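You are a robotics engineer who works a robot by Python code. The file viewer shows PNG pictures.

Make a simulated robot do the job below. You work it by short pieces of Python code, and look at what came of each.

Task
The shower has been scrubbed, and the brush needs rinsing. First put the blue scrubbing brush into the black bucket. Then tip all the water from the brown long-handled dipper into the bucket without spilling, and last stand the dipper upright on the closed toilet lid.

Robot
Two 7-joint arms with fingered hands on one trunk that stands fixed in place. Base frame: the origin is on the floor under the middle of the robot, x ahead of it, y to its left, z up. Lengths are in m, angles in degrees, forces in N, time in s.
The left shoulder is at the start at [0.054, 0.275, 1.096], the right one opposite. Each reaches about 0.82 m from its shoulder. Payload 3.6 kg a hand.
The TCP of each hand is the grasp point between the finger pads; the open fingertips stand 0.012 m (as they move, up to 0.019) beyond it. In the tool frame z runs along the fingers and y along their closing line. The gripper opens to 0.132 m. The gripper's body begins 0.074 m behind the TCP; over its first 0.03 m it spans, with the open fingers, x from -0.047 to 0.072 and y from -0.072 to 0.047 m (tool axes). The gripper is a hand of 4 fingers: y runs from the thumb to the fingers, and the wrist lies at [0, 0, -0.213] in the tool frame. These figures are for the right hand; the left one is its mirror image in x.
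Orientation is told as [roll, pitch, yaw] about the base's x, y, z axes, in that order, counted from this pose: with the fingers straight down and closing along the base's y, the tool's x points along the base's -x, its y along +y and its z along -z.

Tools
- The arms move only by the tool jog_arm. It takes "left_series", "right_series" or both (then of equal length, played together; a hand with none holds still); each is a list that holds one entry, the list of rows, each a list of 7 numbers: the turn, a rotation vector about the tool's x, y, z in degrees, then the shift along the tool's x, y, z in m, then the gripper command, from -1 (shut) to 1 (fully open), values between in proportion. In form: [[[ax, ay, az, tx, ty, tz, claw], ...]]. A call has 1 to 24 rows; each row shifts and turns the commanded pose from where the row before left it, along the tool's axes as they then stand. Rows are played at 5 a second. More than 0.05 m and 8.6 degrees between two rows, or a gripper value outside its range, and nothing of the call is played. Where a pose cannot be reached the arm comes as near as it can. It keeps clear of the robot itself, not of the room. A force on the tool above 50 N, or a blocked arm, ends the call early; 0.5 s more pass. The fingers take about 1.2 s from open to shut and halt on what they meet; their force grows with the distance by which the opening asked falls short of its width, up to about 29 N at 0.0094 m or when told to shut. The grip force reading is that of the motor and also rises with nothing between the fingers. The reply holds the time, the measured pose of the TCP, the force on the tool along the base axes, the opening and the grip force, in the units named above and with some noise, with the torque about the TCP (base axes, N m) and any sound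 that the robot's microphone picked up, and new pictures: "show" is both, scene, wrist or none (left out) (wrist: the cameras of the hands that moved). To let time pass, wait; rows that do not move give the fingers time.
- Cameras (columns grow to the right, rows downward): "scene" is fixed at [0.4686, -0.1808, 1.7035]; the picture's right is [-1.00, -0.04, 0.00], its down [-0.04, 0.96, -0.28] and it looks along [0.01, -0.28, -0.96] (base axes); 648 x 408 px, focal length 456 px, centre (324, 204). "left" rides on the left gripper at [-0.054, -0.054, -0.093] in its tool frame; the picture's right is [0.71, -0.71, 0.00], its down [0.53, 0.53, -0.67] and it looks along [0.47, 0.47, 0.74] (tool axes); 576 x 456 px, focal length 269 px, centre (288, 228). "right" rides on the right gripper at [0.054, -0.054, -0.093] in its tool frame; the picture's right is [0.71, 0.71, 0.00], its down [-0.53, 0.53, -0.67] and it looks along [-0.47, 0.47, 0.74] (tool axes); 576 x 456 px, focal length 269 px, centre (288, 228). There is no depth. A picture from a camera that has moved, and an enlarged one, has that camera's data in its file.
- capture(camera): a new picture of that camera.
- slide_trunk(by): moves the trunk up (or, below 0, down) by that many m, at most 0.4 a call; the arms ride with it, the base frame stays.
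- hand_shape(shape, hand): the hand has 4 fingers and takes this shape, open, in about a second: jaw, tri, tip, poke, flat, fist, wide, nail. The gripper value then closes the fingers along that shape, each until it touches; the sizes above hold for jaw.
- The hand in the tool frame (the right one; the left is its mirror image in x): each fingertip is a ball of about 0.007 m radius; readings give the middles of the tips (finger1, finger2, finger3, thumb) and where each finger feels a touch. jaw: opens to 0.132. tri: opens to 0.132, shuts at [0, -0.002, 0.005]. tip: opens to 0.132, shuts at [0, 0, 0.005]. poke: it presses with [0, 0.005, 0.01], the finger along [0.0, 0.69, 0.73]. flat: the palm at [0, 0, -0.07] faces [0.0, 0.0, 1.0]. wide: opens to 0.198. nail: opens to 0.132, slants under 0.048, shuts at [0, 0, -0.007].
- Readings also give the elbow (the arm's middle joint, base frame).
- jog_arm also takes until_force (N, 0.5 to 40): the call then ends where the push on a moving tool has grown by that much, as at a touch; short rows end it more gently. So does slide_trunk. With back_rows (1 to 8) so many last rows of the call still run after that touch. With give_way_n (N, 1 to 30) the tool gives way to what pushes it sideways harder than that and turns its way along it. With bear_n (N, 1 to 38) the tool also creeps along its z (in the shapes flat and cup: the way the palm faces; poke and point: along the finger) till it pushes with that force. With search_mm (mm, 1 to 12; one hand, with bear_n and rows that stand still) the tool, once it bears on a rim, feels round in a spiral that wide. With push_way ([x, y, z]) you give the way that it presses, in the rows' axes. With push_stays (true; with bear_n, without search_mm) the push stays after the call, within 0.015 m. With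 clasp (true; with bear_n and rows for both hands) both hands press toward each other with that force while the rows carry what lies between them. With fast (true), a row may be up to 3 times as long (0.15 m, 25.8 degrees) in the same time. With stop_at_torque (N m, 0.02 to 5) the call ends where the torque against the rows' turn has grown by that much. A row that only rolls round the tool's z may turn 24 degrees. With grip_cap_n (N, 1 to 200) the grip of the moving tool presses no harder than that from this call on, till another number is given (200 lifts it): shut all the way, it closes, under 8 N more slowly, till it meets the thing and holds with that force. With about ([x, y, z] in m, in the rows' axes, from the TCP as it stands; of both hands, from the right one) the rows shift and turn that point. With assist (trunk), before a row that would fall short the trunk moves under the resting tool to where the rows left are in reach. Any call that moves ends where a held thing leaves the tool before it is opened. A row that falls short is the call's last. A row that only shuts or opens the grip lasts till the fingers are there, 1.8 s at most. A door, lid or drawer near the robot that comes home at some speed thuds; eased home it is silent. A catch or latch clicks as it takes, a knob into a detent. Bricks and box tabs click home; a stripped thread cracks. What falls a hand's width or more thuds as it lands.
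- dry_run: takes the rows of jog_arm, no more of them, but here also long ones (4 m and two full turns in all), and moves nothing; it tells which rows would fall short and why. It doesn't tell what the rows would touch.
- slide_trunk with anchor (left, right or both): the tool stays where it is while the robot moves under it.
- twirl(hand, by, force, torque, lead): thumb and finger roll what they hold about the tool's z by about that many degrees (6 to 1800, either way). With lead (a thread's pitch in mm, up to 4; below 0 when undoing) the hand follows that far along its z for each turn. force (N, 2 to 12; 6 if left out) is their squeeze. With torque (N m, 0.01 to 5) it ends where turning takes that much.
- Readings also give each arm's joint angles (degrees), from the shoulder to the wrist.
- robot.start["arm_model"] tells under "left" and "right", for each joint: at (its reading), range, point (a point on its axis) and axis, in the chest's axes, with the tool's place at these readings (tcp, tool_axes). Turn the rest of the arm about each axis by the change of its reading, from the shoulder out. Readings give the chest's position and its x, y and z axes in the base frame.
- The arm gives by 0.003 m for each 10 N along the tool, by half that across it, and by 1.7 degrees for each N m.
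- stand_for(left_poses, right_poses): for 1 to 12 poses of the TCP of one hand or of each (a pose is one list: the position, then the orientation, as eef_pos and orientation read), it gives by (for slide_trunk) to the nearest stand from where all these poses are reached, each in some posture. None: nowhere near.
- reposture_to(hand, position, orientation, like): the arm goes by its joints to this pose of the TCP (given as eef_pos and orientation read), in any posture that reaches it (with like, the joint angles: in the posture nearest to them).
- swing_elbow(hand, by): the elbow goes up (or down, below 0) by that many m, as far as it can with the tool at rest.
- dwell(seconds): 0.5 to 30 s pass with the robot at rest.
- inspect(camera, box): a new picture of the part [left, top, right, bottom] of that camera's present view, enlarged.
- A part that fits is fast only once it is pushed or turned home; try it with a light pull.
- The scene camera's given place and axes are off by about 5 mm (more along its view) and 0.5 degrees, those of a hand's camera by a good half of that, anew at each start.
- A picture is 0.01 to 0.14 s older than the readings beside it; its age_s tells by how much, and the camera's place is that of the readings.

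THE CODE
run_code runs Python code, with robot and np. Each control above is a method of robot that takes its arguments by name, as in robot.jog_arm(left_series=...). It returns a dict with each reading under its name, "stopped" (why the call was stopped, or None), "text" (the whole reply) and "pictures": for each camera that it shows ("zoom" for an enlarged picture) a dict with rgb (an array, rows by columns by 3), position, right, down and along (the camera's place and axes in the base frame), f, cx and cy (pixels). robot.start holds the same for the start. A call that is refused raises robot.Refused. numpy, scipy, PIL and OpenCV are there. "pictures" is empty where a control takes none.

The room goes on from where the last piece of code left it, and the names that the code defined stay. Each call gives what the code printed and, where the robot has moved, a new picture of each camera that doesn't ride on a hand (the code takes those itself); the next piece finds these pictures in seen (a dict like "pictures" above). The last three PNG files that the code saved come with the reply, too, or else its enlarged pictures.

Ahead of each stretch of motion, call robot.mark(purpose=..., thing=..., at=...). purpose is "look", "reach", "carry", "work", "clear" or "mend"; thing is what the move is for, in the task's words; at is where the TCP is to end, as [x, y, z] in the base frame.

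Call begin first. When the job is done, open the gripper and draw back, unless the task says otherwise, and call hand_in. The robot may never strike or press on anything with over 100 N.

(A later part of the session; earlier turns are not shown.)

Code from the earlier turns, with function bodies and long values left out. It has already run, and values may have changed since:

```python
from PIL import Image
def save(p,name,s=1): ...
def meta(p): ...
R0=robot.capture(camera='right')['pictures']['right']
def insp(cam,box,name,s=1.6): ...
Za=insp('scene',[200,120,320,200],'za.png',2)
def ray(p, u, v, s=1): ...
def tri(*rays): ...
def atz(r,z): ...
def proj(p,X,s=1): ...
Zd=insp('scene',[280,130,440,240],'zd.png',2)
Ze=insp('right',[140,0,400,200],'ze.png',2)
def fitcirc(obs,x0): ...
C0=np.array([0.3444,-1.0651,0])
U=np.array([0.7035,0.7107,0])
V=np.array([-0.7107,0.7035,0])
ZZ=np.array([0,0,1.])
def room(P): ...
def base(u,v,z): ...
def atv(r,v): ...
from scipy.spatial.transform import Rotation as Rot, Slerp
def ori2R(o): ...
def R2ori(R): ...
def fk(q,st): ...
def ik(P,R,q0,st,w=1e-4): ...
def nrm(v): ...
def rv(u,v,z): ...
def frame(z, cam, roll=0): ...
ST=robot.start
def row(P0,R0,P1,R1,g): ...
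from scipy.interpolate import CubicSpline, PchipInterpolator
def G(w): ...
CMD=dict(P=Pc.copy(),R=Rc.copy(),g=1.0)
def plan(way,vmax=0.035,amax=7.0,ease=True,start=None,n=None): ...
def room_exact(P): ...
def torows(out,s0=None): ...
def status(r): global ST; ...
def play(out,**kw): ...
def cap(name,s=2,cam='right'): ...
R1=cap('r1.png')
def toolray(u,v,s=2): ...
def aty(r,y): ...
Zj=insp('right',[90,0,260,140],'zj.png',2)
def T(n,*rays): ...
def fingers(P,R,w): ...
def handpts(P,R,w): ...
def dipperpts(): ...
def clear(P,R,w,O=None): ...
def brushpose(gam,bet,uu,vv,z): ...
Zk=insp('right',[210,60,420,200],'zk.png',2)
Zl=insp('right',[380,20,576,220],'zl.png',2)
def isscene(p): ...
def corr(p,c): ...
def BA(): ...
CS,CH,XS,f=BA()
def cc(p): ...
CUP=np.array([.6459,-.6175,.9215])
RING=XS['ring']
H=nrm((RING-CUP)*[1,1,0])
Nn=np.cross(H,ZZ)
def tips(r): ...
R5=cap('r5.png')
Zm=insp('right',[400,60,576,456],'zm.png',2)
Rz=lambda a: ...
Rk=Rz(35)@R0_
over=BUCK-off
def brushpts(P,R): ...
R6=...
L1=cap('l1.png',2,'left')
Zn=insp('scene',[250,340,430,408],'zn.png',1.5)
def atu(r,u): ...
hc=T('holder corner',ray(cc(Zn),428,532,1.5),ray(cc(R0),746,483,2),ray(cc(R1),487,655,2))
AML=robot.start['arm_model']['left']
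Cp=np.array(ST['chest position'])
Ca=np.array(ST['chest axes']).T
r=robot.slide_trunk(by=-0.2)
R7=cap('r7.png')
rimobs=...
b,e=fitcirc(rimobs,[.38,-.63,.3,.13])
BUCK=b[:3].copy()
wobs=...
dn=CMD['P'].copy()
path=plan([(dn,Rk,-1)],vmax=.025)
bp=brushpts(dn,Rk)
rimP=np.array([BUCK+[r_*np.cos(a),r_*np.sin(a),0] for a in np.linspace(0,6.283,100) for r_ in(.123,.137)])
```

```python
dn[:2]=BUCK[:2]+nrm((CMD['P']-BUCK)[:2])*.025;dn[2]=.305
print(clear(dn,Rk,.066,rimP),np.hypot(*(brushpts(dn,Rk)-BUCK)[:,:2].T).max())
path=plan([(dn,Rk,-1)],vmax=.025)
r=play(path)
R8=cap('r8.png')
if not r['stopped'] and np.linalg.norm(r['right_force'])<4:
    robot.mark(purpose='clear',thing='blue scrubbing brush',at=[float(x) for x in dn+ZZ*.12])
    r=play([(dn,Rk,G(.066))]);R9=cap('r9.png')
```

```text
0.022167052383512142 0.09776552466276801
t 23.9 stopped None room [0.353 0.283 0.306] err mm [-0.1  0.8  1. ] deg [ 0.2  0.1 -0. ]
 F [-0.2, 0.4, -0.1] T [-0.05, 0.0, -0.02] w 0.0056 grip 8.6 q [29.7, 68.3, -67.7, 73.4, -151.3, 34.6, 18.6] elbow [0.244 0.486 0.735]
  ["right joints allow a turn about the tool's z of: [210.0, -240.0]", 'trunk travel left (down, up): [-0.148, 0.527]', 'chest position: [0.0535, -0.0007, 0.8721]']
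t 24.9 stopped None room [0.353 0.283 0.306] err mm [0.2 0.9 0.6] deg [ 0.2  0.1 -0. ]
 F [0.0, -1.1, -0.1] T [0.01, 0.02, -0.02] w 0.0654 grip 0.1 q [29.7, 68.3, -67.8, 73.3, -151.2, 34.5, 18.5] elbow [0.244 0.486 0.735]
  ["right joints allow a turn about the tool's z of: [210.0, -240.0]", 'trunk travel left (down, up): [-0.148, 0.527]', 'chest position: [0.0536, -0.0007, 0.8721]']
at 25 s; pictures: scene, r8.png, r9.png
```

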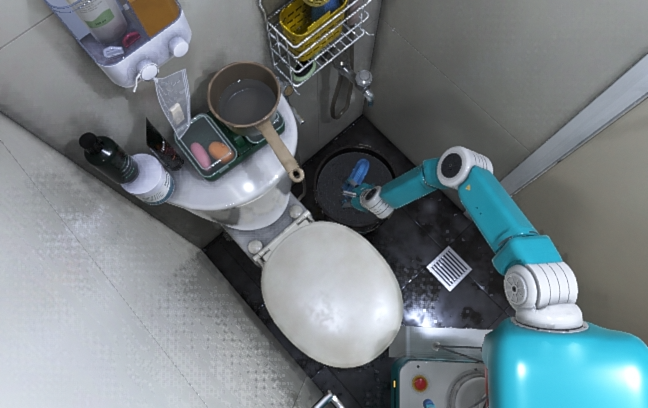

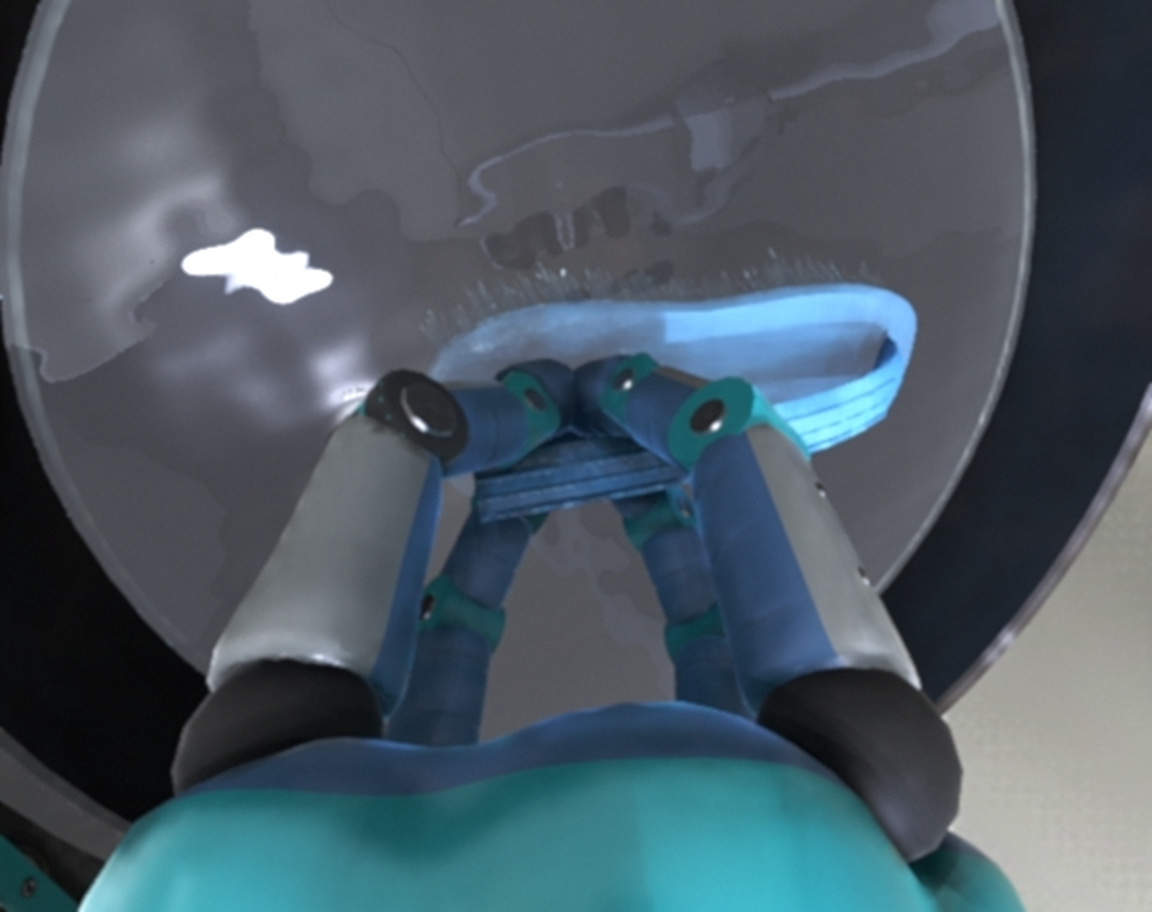

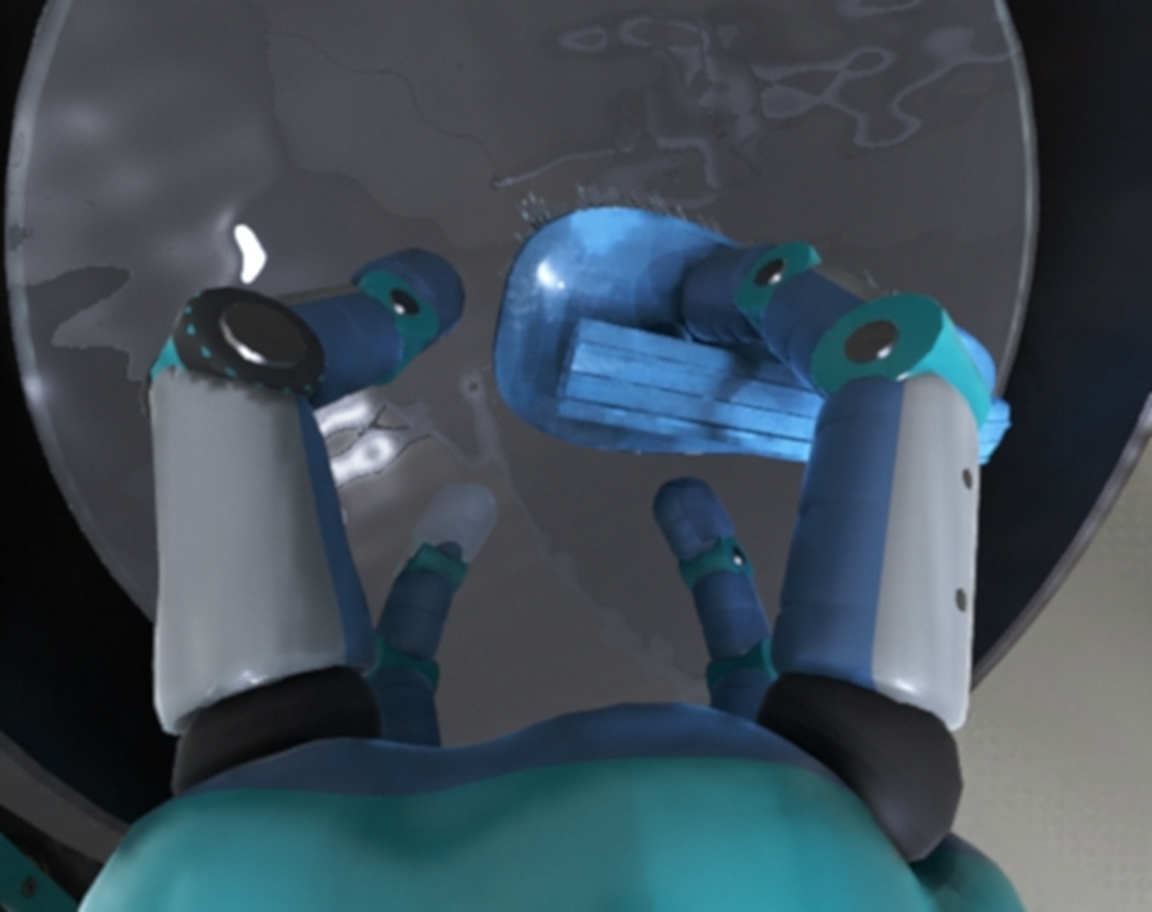

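```python
def dl(P): P=np.array(P)-CUP; return np.round([P@H,P@Nn,P[2]+CUP[2]],4)
def atl(r,l):
    o,d=r;t=(l-(o-CUP)@Nn)/(d@Nn);return o+t*d
def curve_tri(pA,ptsA,pB,ptsB):
    out=[];ptsB=np.array(ptsB,float);tt=np.linspace(0,len(ptsB)-1,300);B=np.stack([PchipInterpolator(np.arange(len(ptsB)),ptsB[:,i])(tt) for i in(0,1)],1)
    for u,v in ptsA:
        ra=ray(pA,u,v,2);c=[tri(ra,ray(pB,*b,2)) for b in B];i=int(np.argmin([x[1][0] for x in c]));out.append((dl(c[i][0]).tolist(),c[i][1][0]))
    return out
print('H',H,'ring',dl(RING),dl(XS['endL']),dl(XS['endR']),'root R',dl([.59,-.5743,.9105]))
print('right top edge m/l');[print(x) for x in curve_tri(cc(Zl),[(795,310),(760,440),(720,600),(680,750),(660,815)],cc(Za),[(748,0),(775,60),(820,130),(870,205),(950,325),(1000,400),(1046,481)])]
for l in(.011,.013):
  print(l,'left top edge',[dl(atl(ray(cc(Zm),u,v,2),l)).tolist() for u,v in[(1146,110),(1140,260),(1105,420),(1060,550),(1000,670),(935,770)]])
  print(l,'left bottom edge',[dl(atl(ray(cc(Zm),u,v,2),l)).tolist() for u,v in[(1115,80),(1098,220),(1062,380),(1010,520),(960,630),(925,695)]])
  print(l,'left top edge Zl',[dl(atl(ray(cc(Zl),u,v,2),l)).tolist() for u,v in[(578,230),(572,410),(560,520),(542,630)]])
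  print(l,'left bottom edge Zl',[dl(atl(ray(cc(Zl),u,v,2),l)).tolist() for u,v in[(533,220),(526,400),(512,520),(498,620)]])
for z in(.918,.925):
  print(z,'Zj L',[dl(atz(ray(cc(Zj),u,v,2),z)).tolist() for u,v in[(388,0),(475,205),(570,400),(660,580),(742,713)]],'R',[dl(atz(ray(cc(Zj),u,v,2),z)).tolist() for u,v in[(630,0),(732,222),(820,420),(908,640)]])
save(R5,'r5b.png',1);im=Image.fromarray(R5['rgb']).crop((440,60,576,456)).resize((136*3,396*3),Image.LANCZOS);im.save('r5c.png')
```

```text
H [-0.56979699  0.82178549 -0.        ] ring [0.1942 0.     0.9177] [0.1852 0.0115 0.9175] [ 0.1848 -0.0116  0.917 ] root R [ 0.0674 -0.0213  0.9105]
right top edge m/l
([0.0703, -0.015, 0.9141], 0.0016)
([0.0812, -0.0128, 0.9178], 0.0)
([0.0964, -0.0116, 0.9205], 0.0)
([0.1114, -0.0115, 0.922], 0.0)
([0.1182, -0.0115, 0.9224], 0.0001)
0.011 left top edge [[0.0683, 0.011, 0.9118], [0.0845, 0.011, 0.9175], [0.103, 0.011, 0.9212], [0.1199, 0.011, 0.923], [0.1389, 0.011, 0.9231], [0.1589, 0.011, 0.9217]]
0.011 left bottom edge [[0.0649, 0.011, 0.9075], [0.0807, 0.011, 0.9119], [0.0999, 0.011, 0.9155], [0.1194, 0.011, 0.9168], [0.1374, 0.011, 0.9171], [0.1498, 0.011, 0.9166]]
0.011 left top edge Zl [[0.0665, 0.011, 0.9112], [0.0822, 0.011, 0.9167], [0.0919, 0.011, 0.9192], [0.1018, 0.011, 0.921]]
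0.011 left bottom edge Zl [[0.0648, 0.011, 0.9055], [0.0811, 0.011, 0.911], [0.0921, 0.011, 0.9137], [0.1015, 0.011, 0.9156]]
0.013 left top edge [[0.0687, 0.013, 0.9128], [0.0846, 0.013, 0.9184], [0.1026, 0.013, 0.922], [0.1192, 0.013, 0.9238], [0.1378, 0.013, 0.9239], [0.1574, 0.013, 0.9225]]
0.013 left bottom edge [[0.0653, 0.013, 0.9086], [0.0808, 0.013, 0.9129], [0.0996, 0.013, 0.9165], [0.1187, 0.013, 0.9178], [0.1363, 0.013, 0.918], [0.1485, 0.013, 0.9175]]
0.013 left top edge Zl [[0.0672, 0.013, 0.9132], [0.0826, 0.013, 0.9186], [0.0921, 0.013, 0.921], [0.1018, 0.013, 0.9228]]
0.013 left bottom edge Zl [[0.0655, 0.013, 0.9075], [0.0816, 0.013, 0.913], [0.0923, 0.013, 0.9156], [0.1015, 0.013, 0.9175]]
0.918 Zj L [[0.1085, 0.0117, 0.918], [0.1277, 0.0131, 0.918], [0.148, 0.0133, 0.918], [0.1684, 0.0132, 0.918], [0.1852, 0.0114, 0.918]] R [[0.1171, -0.0125, 0.918], [0.139, -0.0128, 0.918], [0.1601, -0.0127, 0.918], [0.1854, -0.0117, 0.918]]
0.925 Zj L [[0.1111, 0.0106, 0.925], [0.1298, 0.012, 0.925], [0.1496, 0.0122, 0.925], [0.1694, 0.0122, 0.925], [0.1858, 0.0104, 0.925]] R [[0.1195, -0.0129, 0.925], [0.1408, -0.0132, 0.925], [0.1614, -0.0132, 0.925], [0.1859, -0.012, 0.925]]
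at 25 s; pictures: r5b.png, r5c.png
```

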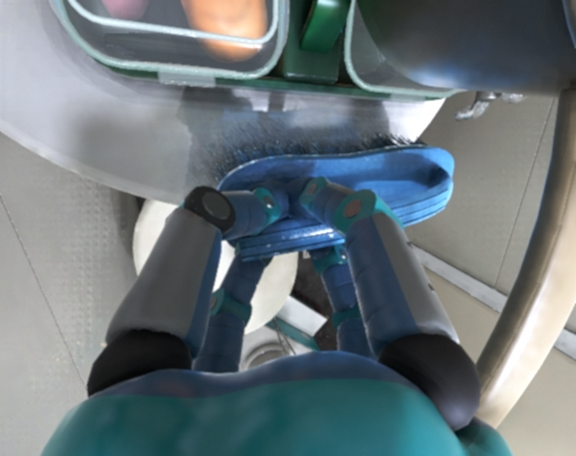

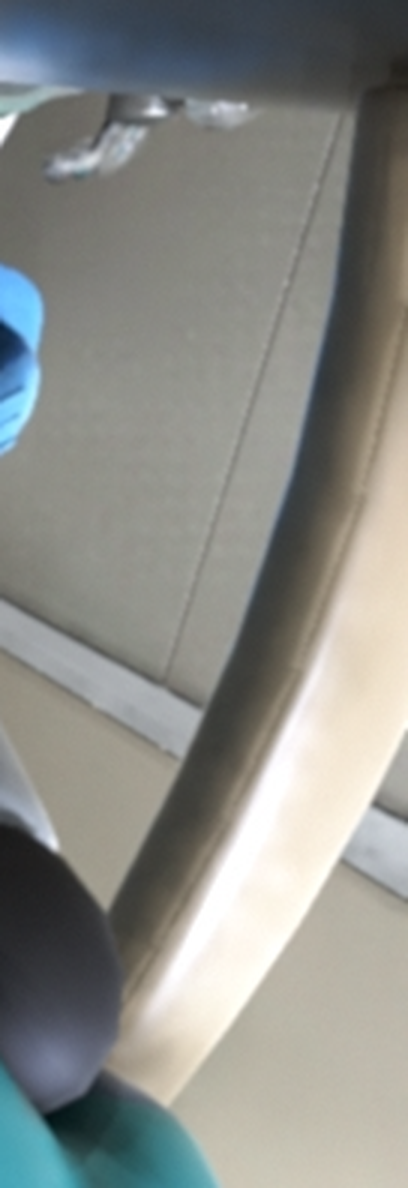

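```python
SG=.118
Pg=CUP+H*SG;Pg[2]=.9195;Pg=Pg-Nn*.005
PHI=33
Rg=frame(Nn,ZZ,-(45-PHI)+2)
for f in fingers(Pg,Rg,.07): print(dl(f[-1,:3]))
def sim(path,q,st,show=True,O=None):
    for p,r,g in path:
        q,e,a,pts=ik(p,r,q,st)
        h=np.array([room_exact(x) for x in handpts(p,r,(g+1)*.066)[:,:3]])
        if show: print(room(p),np.round(q).astype(int),'el',room(pts[3]),'wr',room(pts[5]),'e',round(e,3),'dip',round(clear(p,r,(g+1)*.066),3),'env',round(clear(p,r,(g+1)*.066,ENV),3))
    return q
# coarse surfaces of the room near the work
E=[]
for z in np.arange(.42,.79,.03):
    for a in np.linspace(0,np.pi,40): E.append(base(.645+.185*np.cos(a),.08+.17*np.sin(a)**.7,z))
for u in np.arange(.47,.82,.02):
    for v in np.arange(.02,.22,.02): E.append(base(u,v,.785))
for u in np.arange(.49,.69,.015):
    for v in np.arange(.02,.165,.015): E.append(base(u,v,.833))
for u in np.arange(.17,.40,.02):
    for z in np.arange(.75,1.1,.02): E.append(base(u,.1,z))
for v in np.arange(0,.19,.015):
    for z in(.58,.62,.68): E.append(base(.22,v,z))
    E.append(base(.43,v,.68))
LID=np.array([.454,-.297,.435])
for rr in np.linspace(.1,1,10):
    for a in np.linspace(0,6.283,70):
        E.append(LID+U*.176*rr*np.cos(a)+V*.212*rr*np.sin(a))
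        if rr==1: E+= [E[-1]-ZZ*.03,E[-1]-ZZ*.06]
for u in np.arange(.51,.75,.02):
    for v in np.arange(.15,.3,.02): E.append(base(u,v,.42))
ENV=np.vstack([E,rimP])
pre=Pg-Nn*.075
Rc_=CMD['R'];print('rot',np.degrees(Rot.from_matrix(Rc_.T@Rg).magnitude()),np.round(np.degrees(Rot.from_matrix(Rg@Rc_.T).as_rotvec())))
def rmix(Ra,Rb_,t,t2=None):
    # swing the tool axis by the short way, and roll about it separately
    t2=t if t2 is None else t2
    ax=np.cross(Ra[:,2],Rb_[:,2]);an=np.arccos(np.clip(Ra[:,2]@Rb_[:,2],-1,1));sw=lambda k: Rot.from_rotvec(nrm(ax)*an*k).as_matrix()
    rl=Rot.from_matrix((sw(1)@Ra).T@Rb_).as_rotvec()[2]
    return sw(t)@Ra@Rot.from_rotvec([0,0,rl*t2]).as_matrix(),np.degrees(rl)
print('roll',rmix(Rc_,Rg,.5)[1])
gO=G(.072)
way=[(CMD['P']-Rc_[:,2]*.04+ZZ*.03,Rc_,G(.066)),(base(.375,.305,.52),rmix(Rc_,Rg,.15,.25)[0],gO),(base(.40,.30,.70),rmix(Rc_,Rg,.5,.6)[0],gO),(base(.435,.28,.87),rmix(Rc_,Rg,.88,.92)[0],gO),(pre,Rg,gO)]
path=plan(way,vmax=.045,amax=7.6,ease=.3);print(len(path))
qg=sim(path+[(Pg,Rg,gO)],np.array(ST['right_joint angles']),ST)
print(robot.dry_run(right_series=[torows(path[:24])])['text'])
```

```text
[0.0939 0.     0.9539]
[ 0.0836 -0.      0.8954]
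[0.1421 0.     0.8851]
[ 0.1524 -0.      0.9436]
rot 92.06546573672105 [ 22. -68.  58.]
roll -26.202354256296395
20
[0.353 0.292 0.332] [  29   73  -67   82 -152   38   21] el [0.227 0.482 0.757] wr [0.367 0.388 0.522] e 0.0 dip 0.371 env 0.018
[0.354 0.299 0.361] [  28   78  -66   90 -152   41   23] el [0.216 0.479 0.781] wr [0.369 0.396 0.55 ] e 0.0 dip 0.353 env 0.031
[0.356 0.302 0.39 ] [  27   83  -65   96 -152   41   24] el [0.206 0.478 0.808] wr [0.364 0.399 0.579] e 0.0 dip 0.335 env 0.052
[0.36  0.303 0.422] [  27   89  -64  102 -152   39   24] el [0.197 0.479 0.839] wr [0.358 0.403 0.61 ] e 0.0 dip 0.314 env 0.06
[0.365 0.304 0.456] [  26   95  -63  108 -152   37   25] el [0.19  0.482 0.871] wr [0.352 0.405 0.643] e 0.0 dip 0.286 env 0.069
[0.371 0.305 0.492] [  26  101  -62  112 -152   33   26] el [0.186 0.487 0.905] wr [0.346 0.407 0.677] e 0.0 dip 0.258 env 0.086
[0.376 0.305 0.528] [  26  108  -61  116 -153   27   28] el [0.185 0.496 0.941] wr [0.337 0.408 0.711] e 0.0 dip 0.232 env 0.105
[0.381 0.305 0.566] [  29  115  -66  119 -164   19   38] el [0.185 0.51  0.977] wr [0.32  0.409 0.741] e 0.0 dip 0.212 env 0.112
[0.386 0.304 0.605] [  59  121  -93  121 -164   11   32] el [0.167 0.535 0.992] wr [0.303 0.407 0.772] e 0.001 dip 0.198 env 0.094
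[0.391 0.302 0.643] [  69  126 -100  120 -164    2   28] el [0.151 0.56  1.001] wr [0.286 0.405 0.797] e 0.0 dip 0.189 env 0.084
[0.397 0.301 0.681] [  71  130  -99  119 -164   -7   27] el [0.143 0.578 1.009] wr [0.271 0.399 0.821] e 0.0 dip 0.174 env 0.083
[0.403 0.299 0.716] [  74  133  -99  117 -164  -15   25] el [0.136 0.593 1.011] wr [0.258 0.393 0.842] e 0.0 dip 0.161 env 0.09
[0.408 0.297 0.751] [  78  135 -100  115 -163  -22   24] el [0.129 0.603 1.01 ] wr [0.247 0.386 0.859] e 0.0 dip 0.144 env 0.076
[0.413 0.294 0.783] [  81  136 -100  113 -162  -29   23] el [0.125 0.608 1.006] wr [0.239 0.377 0.874] e 0.0 dip 0.132 env 0.076
[0.419 0.291 0.813] [  84  136  -99  110 -160  -35   22] el [0.123 0.608 1.001] wr [0.234 0.366 0.886] e 0.0 dip 0.123 env 0.082
[0.425 0.287 0.84 ] [  87  135  -99  106 -159  -40   21] el [0.123 0.603 0.996] wr [0.231 0.354 0.896] e 0.0 dip 0.108 env 0.076
[0.433 0.282 0.864] [  89  133  -99  103 -157  -44   20] el [0.124 0.595 0.99 ] wr [0.232 0.34  0.903] e 0.0 dip 0.096 env 0.076
[0.443 0.272 0.884] [  92  131  -99   99 -155  -47   20] el [0.13  0.582 0.985] wr [0.238 0.324 0.91 ] e 0.0 dip 0.086 env 0.081
[0.457 0.253 0.903] [  94  126  -99   94 -153  -50   19] el [0.142 0.56  0.98 ] wr [0.249 0.299 0.916] e 0.0 dip 0.067 env 0.077
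[0.473 0.231 0.92 ] [  95  120  -99   86 -150  -53   19] el [0.159 0.535 0.976] wr [0.264 0.27  0.92 ] e 0.0 dip 0.039 env 0.066
[0.547 0.218 0.92 ] [  97  112  -97   86 -149  -44   18] el [0.191 0.501 0.971] wr [0.338 0.256 0.92 ] e 0.0 dip 0.004 env 0.048
every row is in reach
right fingertips at the last pose, as now bent (base frame): [[0.528, -0.581, 0.953], [0.534, -0.589, 0.898], [0.502, -0.543, 0.888], [0.497, -0.535, 0.944]]
at 26 s; pictures: scene
```

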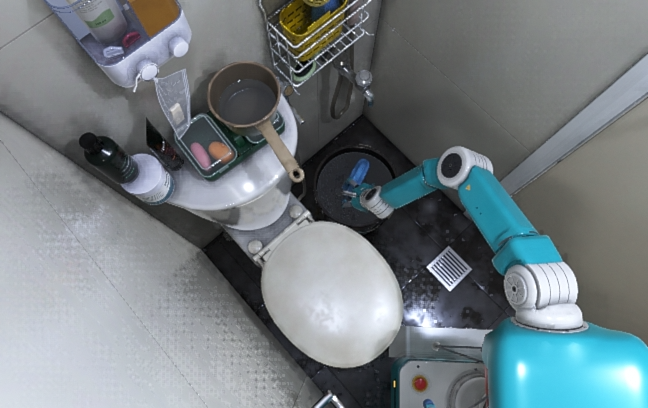

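```python
SG=.12
Pg=CUP+H*SG;Pg[2]=.9188;Pg=Pg-Nn*.005
pre=Pg-Nn*.06
way=[(CMD['P']-Rc_[:,2]*.04+ZZ*.03,Rc_,G(.066)),(base(.375,.305,.52),rmix(Rc_,Rg,.12,.25)[0],gO),(base(.405,.29,.70),rmix(Rc_,Rg,.47,.6)[0],gO),(base(.445,.26,.875),rmix(Rc_,Rg,.9,.92)[0],gO),(pre,Rg,gO)]
path=plan(way,vmax=.04,amax=7.0,ease=True);print(len(path),min(clear(p,r,.072,ENV) for p,r,g in path),min(clear(p,r,.072) for p,r,g in path))
print(robot.dry_run(right_series=[torows(path)])['text'])
robot.mark(purpose='reach',thing='brown long-handled dipper',at=[float(x) for x in Pg])
r=play(path,grip_cap_n=200);R10=cap('r10.png')
```

```text
22 0.016040112933772648 0.031447102775270006
every row is in reach
right fingertips at the last pose, as now bent (base frame): [[0.54, -0.571, 0.953], [0.546, -0.579, 0.897], [0.514, -0.533, 0.888], [0.509, -0.524, 0.943]]
t 31.9 stopped None room [0.489 0.232 0.922] err mm [-0.6  1.8  3.6] deg [-0.1  0.1 -0.3]
 F [-0.2, 0.2, 0.0] T [-0.04, -0.01, 0.02] w 0.0718 grip 0.1 q [64.2, 120.3, -73.0, 87.7, -140.1, -53.7, 13.6] elbow [0.172 0.532 0.992]
  ["right joints allow a turn about the tool's z of: [160.0, -190.0]", 'trunk travel left (down, up): [-0.148, 0.527]', 'chest position: [0.0538, -0.0006, 0.8715]']
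at 32 s; pictures: scene, r10.png
```

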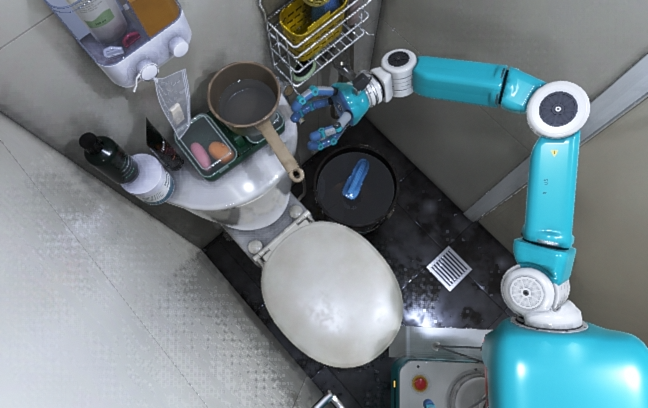

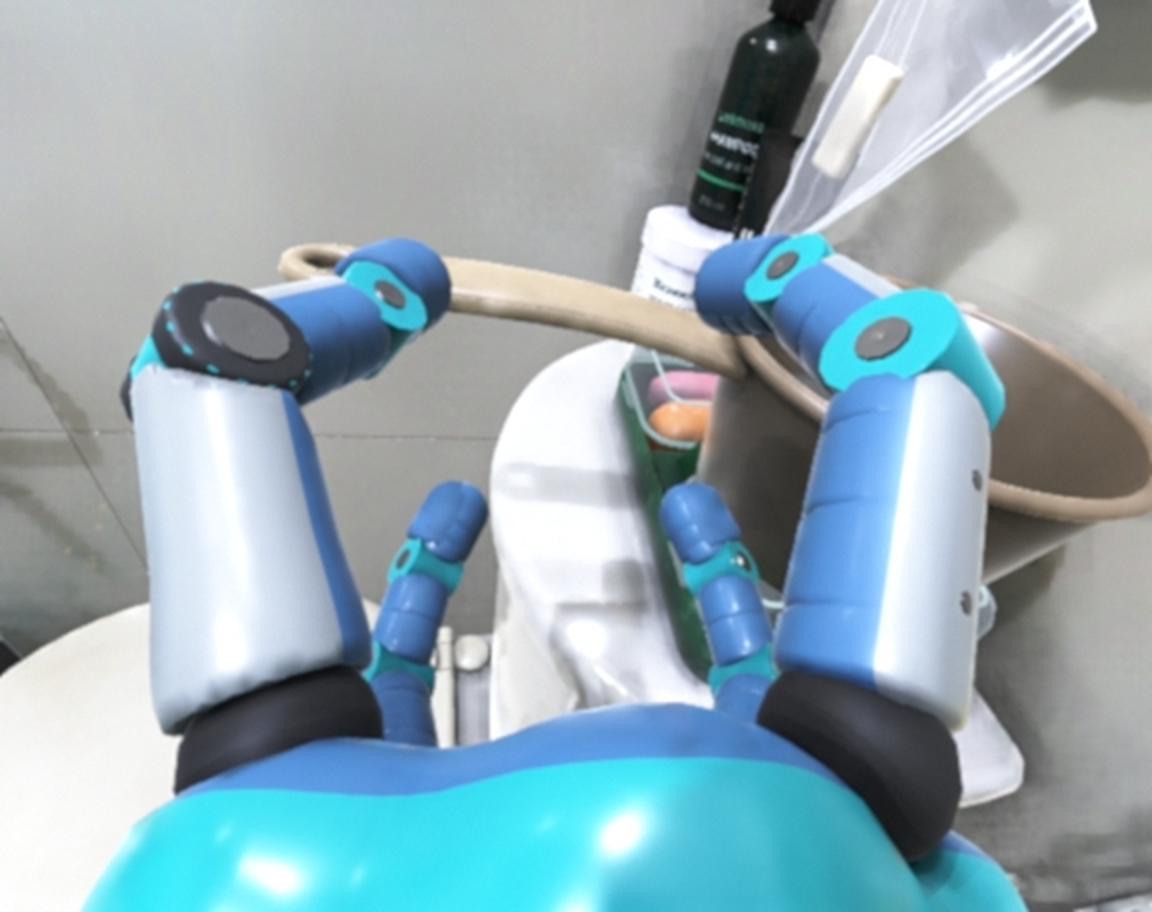

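```python
from PIL import ImageDraw
Zo=insp('right',[130,90,400,220],'zo.png',2)
prof_s=[.068,.083,.10,.12,.139,.159,.185];prof_z=[.912,.9175,.921,.923,.9233,.922,.918]
def overlay(p,name,s=2,Tm=None):
    im=Image.fromarray(p['rgb']).resize((p['rgb'].shape[1]*s,p['rgb'].shape[0]*s),Image.LANCZOS);d=ImageDraw.Draw(im);q=cc(p)
    def dots(P,c):
        P=np.array(P)
        if Tm is not None: P=Tm(P)
        for x,y in proj(q,P,s): d.ellipse([x-2,y-2,x+2,y+2],fill=c)
    for l,dz,c in[(.012,0,'red'),(-.012,0,'red'),(-.012,-.006,'blue')]:
        dots([np.r_[(CUP+H*s_+Nn*l)[:2],z+dz] for s_,z in zip(prof_s,prof_z)],c)
    dots([RING],'green');dots([CUP+[.0715*np.cos(a),.0715*np.sin(a),0] for a in np.linspace(0,6.283,48)],'yellow')
    im.save(name)
overlay(Zo,'zo.png')
```

```text
zo.png {'position': [0.4385, -0.5963, 0.9976], 'right': [0.5566, -0.8122, 0.1748], 'down': [-0.4784, -0.4854, -0.7318], 'along': [0.6792, 0.3237, -0.6587], 'f': 573.6, 'cx': 337.1, 'cy': 383.7, 'age_s': 0.038, 'rgb': (456, 576, 3)}
at 32 s; pictures: zo.png
```

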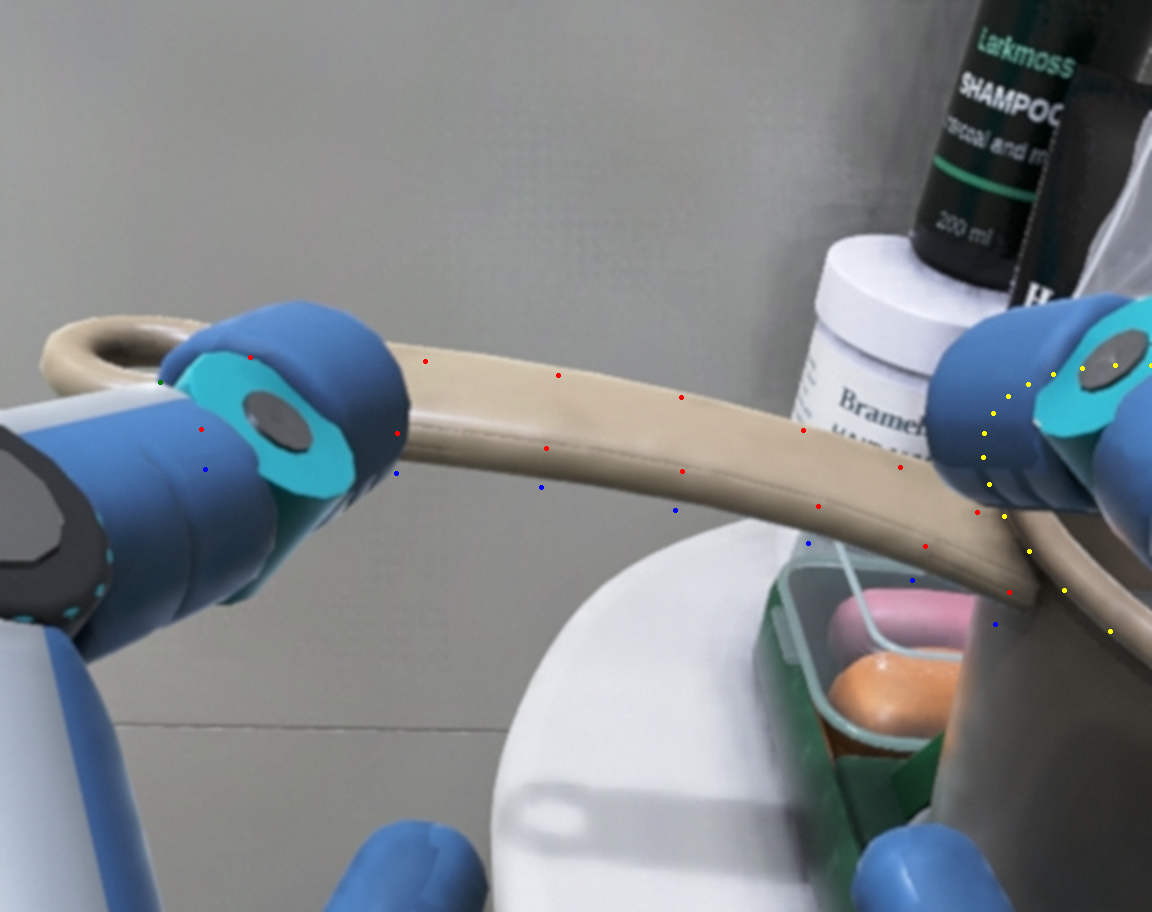

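```python
Zp=insp('right',[160,105,400,295],'zp.png',2)
def tipoverlay(p,name,st,c=None,s=2,rad=.007):
    im=Image.fromarray(p['rgb']).resize((p['rgb'].shape[1]*s,p['rgb'].shape[0]*s),Image.LANCZOS);d=ImageDraw.Draw(im);q=p if c is None else corr(p,c)
    P=np.array(st['right_eef_pos']);R=ori2R(st['right_orientation'])
    for t in np.array([[.043,0,.0055],[0,.043,.0055],[-.043,0,.0055],[0,-.043,.0055]]):
        X=P+R@t;dv=nrm(X-q['position']);a=nrm(np.cross(dv,ZZ));b=np.cross(dv,a)
        pts=proj(q,[X+rad*(a*np.cos(k)+b*np.sin(k)) for k in np.linspace(0,6.283,40)],s)
        d.line([tuple(x) for x in pts],fill='red')
    im.save(name)
tipoverlay(Zp,'zp.png',ST)
P=np.array(ST['right_eef_pos']);R=ori2R(ST['right_orientation']);print(R.T@(np.array(Zp['position'])-P),R.T@np.array(Zp['along']),ST['right_fingertips'])
```

```text
zp.png {'position': [0.4385, -0.5963, 0.9976], 'right': [0.5566, -0.8122, 0.1748], 'down': [-0.4784, -0.4854, -0.7318], 'along': [0.6792, 0.3237, -0.6587], 'f': 645.3, 'cx': 307.2, 'cy': 295.2, 'age_s': 0.038, 'rgb': (456, 576, 3)}
[ 0.05374552 -0.05385821 -0.09418913] [-0.47044422  0.47264927  0.745161  ] [[0.0418, -0.0009, 0.005], [0.0004, 0.0434, 0.0053], [-0.0426, -0.0006, 0.0051], [-0.0001, -0.0422, 0.0045]]
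at 32 s; pictures: zp.png
```

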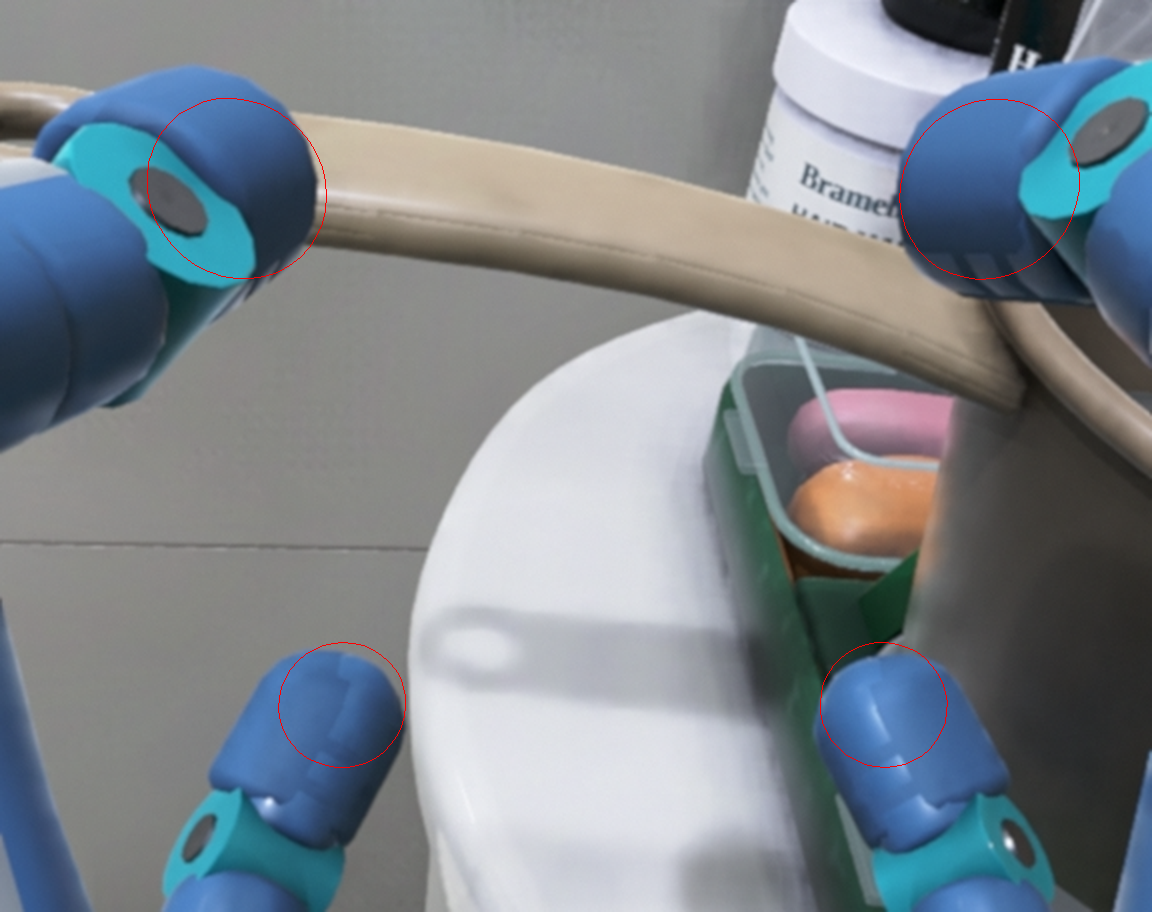

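```python
err=np.array(ST['right_eef_pos'])-CMD['P']
Pg[2]=.9198
tgt=Pg-err*.8
path=plan([(tgt-Nn*.03,Rg,gO),(tgt,Rg,gO)],vmax=.015)
r=play(path,until_force=3)
print('target',dl(Pg),'now',dl(r['right_eef_pos']))
R11=cap('r11.png');Zq=insp('right',[160,120,420,300],'zq.png',2);overlay(Zq,'zq.png')
```

```text
t 34.8 stopped None room [0.545 0.221 0.919] err mm [-3.1  1.2  1.7] deg [-0.1  0.1 -0.3]
 F [0.2, -1.2, -0.4] T [-0.01, 0.01, -0.02] w 0.0718 grip 0.1 q [65.4, 112.8, -66.7, 86.9, -145.1, -44.3, 16.4] elbow [0.188 0.502 0.976]
  ["right joints allow a turn about the tool's z of: [150.0, -190.0]", 'trunk travel left (down, up): [-0.148, 0.527]', 'chest position: [0.0539, -0.0006, 0.8715]']
target [ 0.12   -0.005   0.9198] now [ 0.1213 -0.0073  0.9186]
zq.png {'position': [0.4885, -0.5643, 0.9938], 'right': [0.557, -0.8123, 0.1729], 'down': [-0.4796, -0.4845, -0.7315], 'along': [0.678, 0.3246, -0.6596], 'f': 595.7, 'cx': 283.6, 'cy': 267.9, 'age_s': 0.037, 'rgb': (456, 576, 3)}
at 35 s; pictures: scene, r11.png, zq.png
```

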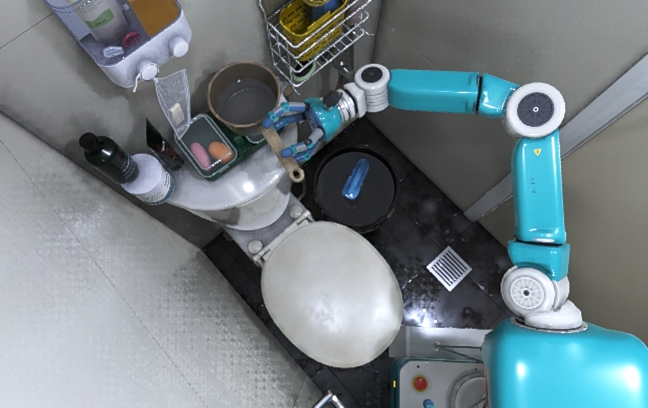

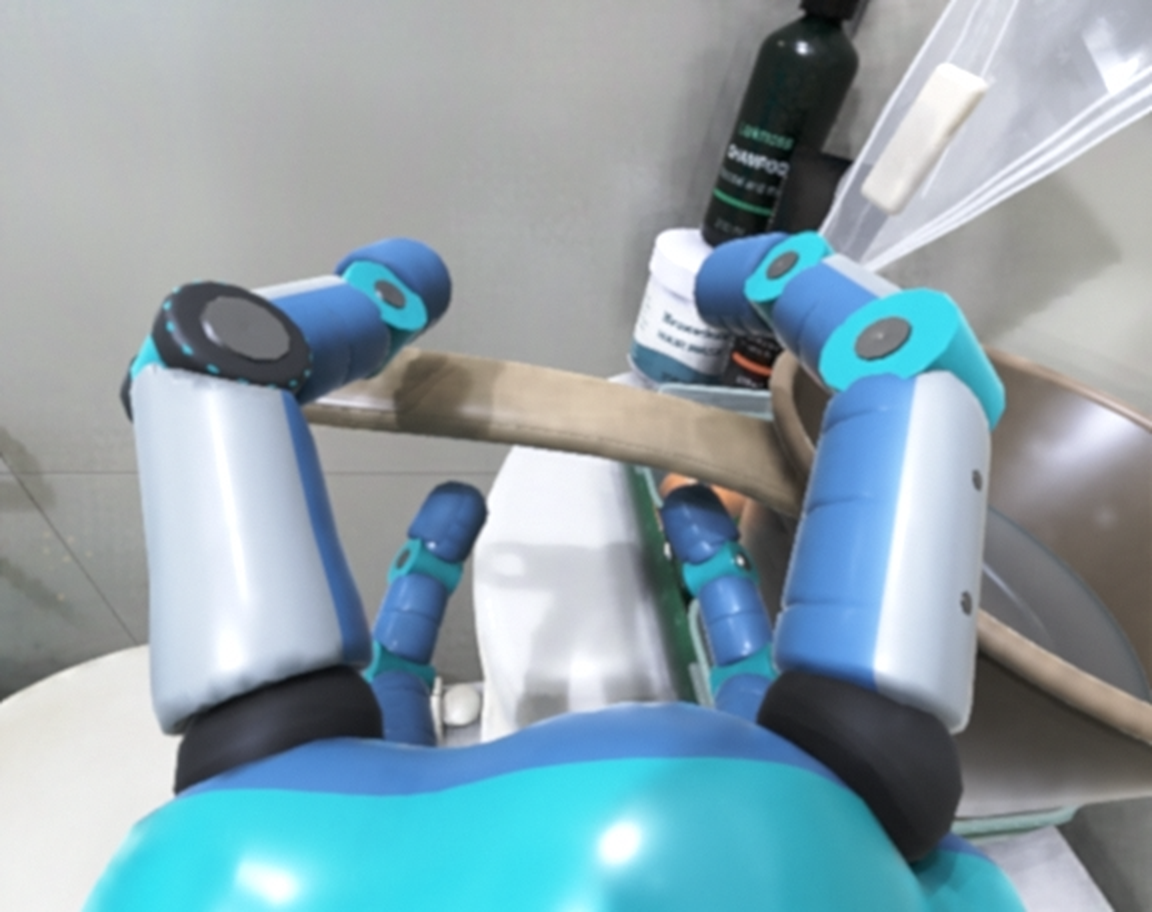

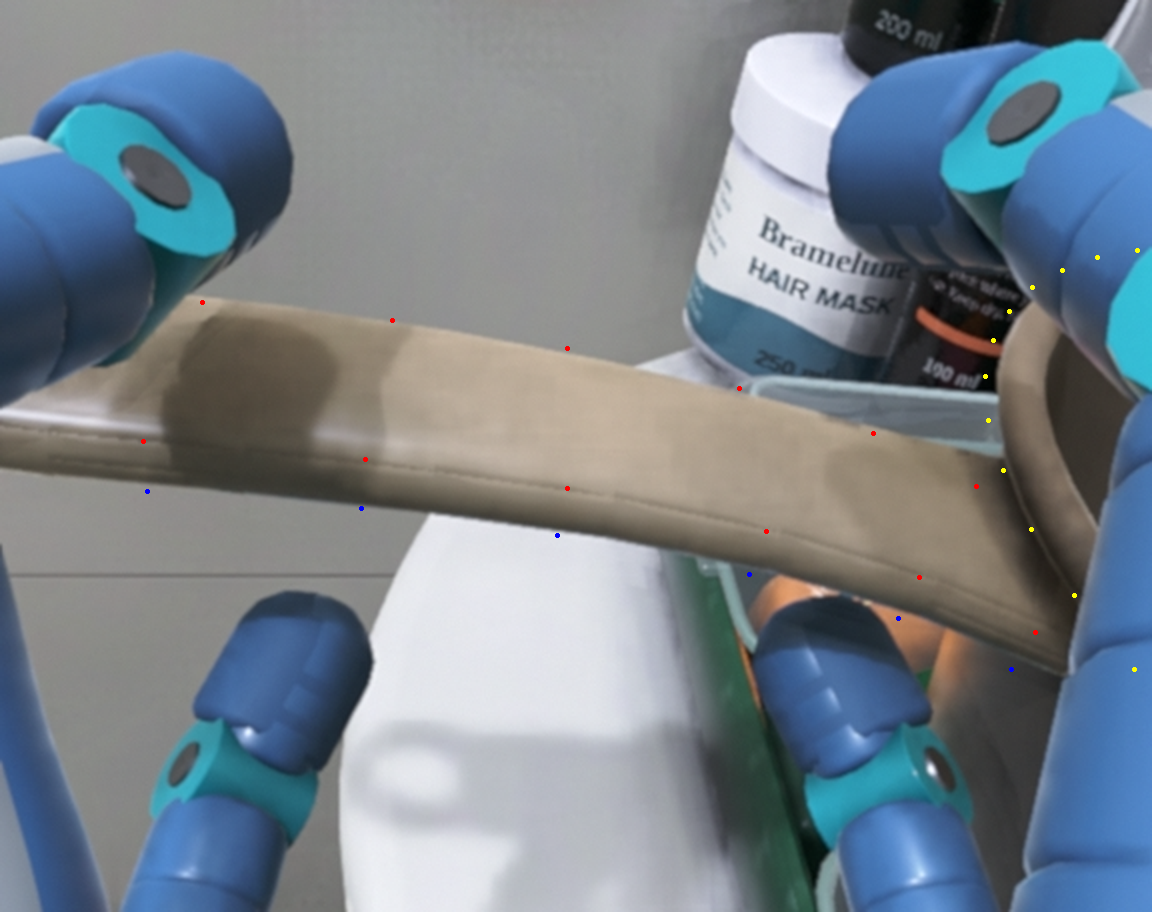

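```python
tg=CMD['P']+Nn*.0018+ZZ*.0008
r=play([(tg,Rg,G(.05)),(tg,Rg,-1.0)],grip_cap_n=7)
def touch(r): print(r['right_fingertips'],[l for l in r['text'].split('\n') if 'right_touch' in l or 'right_mean' in l])
touch(r);print(dl(r['right_eef_pos']))
R12=cap('r12.png');Zr=insp('right',[160,120,420,300],'zr.png',2);overlay(Zr,'zr.png')
```

```text
t 37.0 stopped None room [0.547 0.22  0.92 ] err mm [-2.3  0.4  1.9] deg [-0.1  0.1 -0.3]
 F [0.5, 0.7, 0.0] T [0.03, 0.0, 0.0] w 0.0234 grip 0.1 q [65.5, 112.5, -66.4, 86.8, -145.5, -44.0, 16.8] elbow [0.192 0.508 0.974]
  ["right joints allow a turn about the tool's z of: [150.0, -190.0]", 'trunk travel left (down, up): [-0.148, 0.527]', 'chest position: [0.054, -0.0007, 0.8715]']
[[0.015, -0.0001, 0.0065], [0.0004, 0.0216, 0.0054], [-0.0157, 0.0006, 0.0058], [0.0001, -0.0203, 0.0047]] ['right_touch: [[0.0084, 0.004, 0.006], [0.0049, 0.0181, 0.0044], [-0.0099, -0.003, 0.006], [-0.0047, -0.0165, 0.0057]]']
[ 0.1201 -0.0053  0.9196]
zr.png {'position': [0.4918, -0.5612, 0.9946], 'right': [0.5585, -0.8112, 0.1734], 'down': [-0.4796, -0.4863, -0.7304], 'along': [0.6768, 0.3248, -0.6606], 'f': 595.7, 'cx': 283.6, 'cy': 267.9, 'age_s': 0.039, 'rgb': (456, 576, 3)}
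at 37 s; pictures: scene, r12.png, zr.png
```

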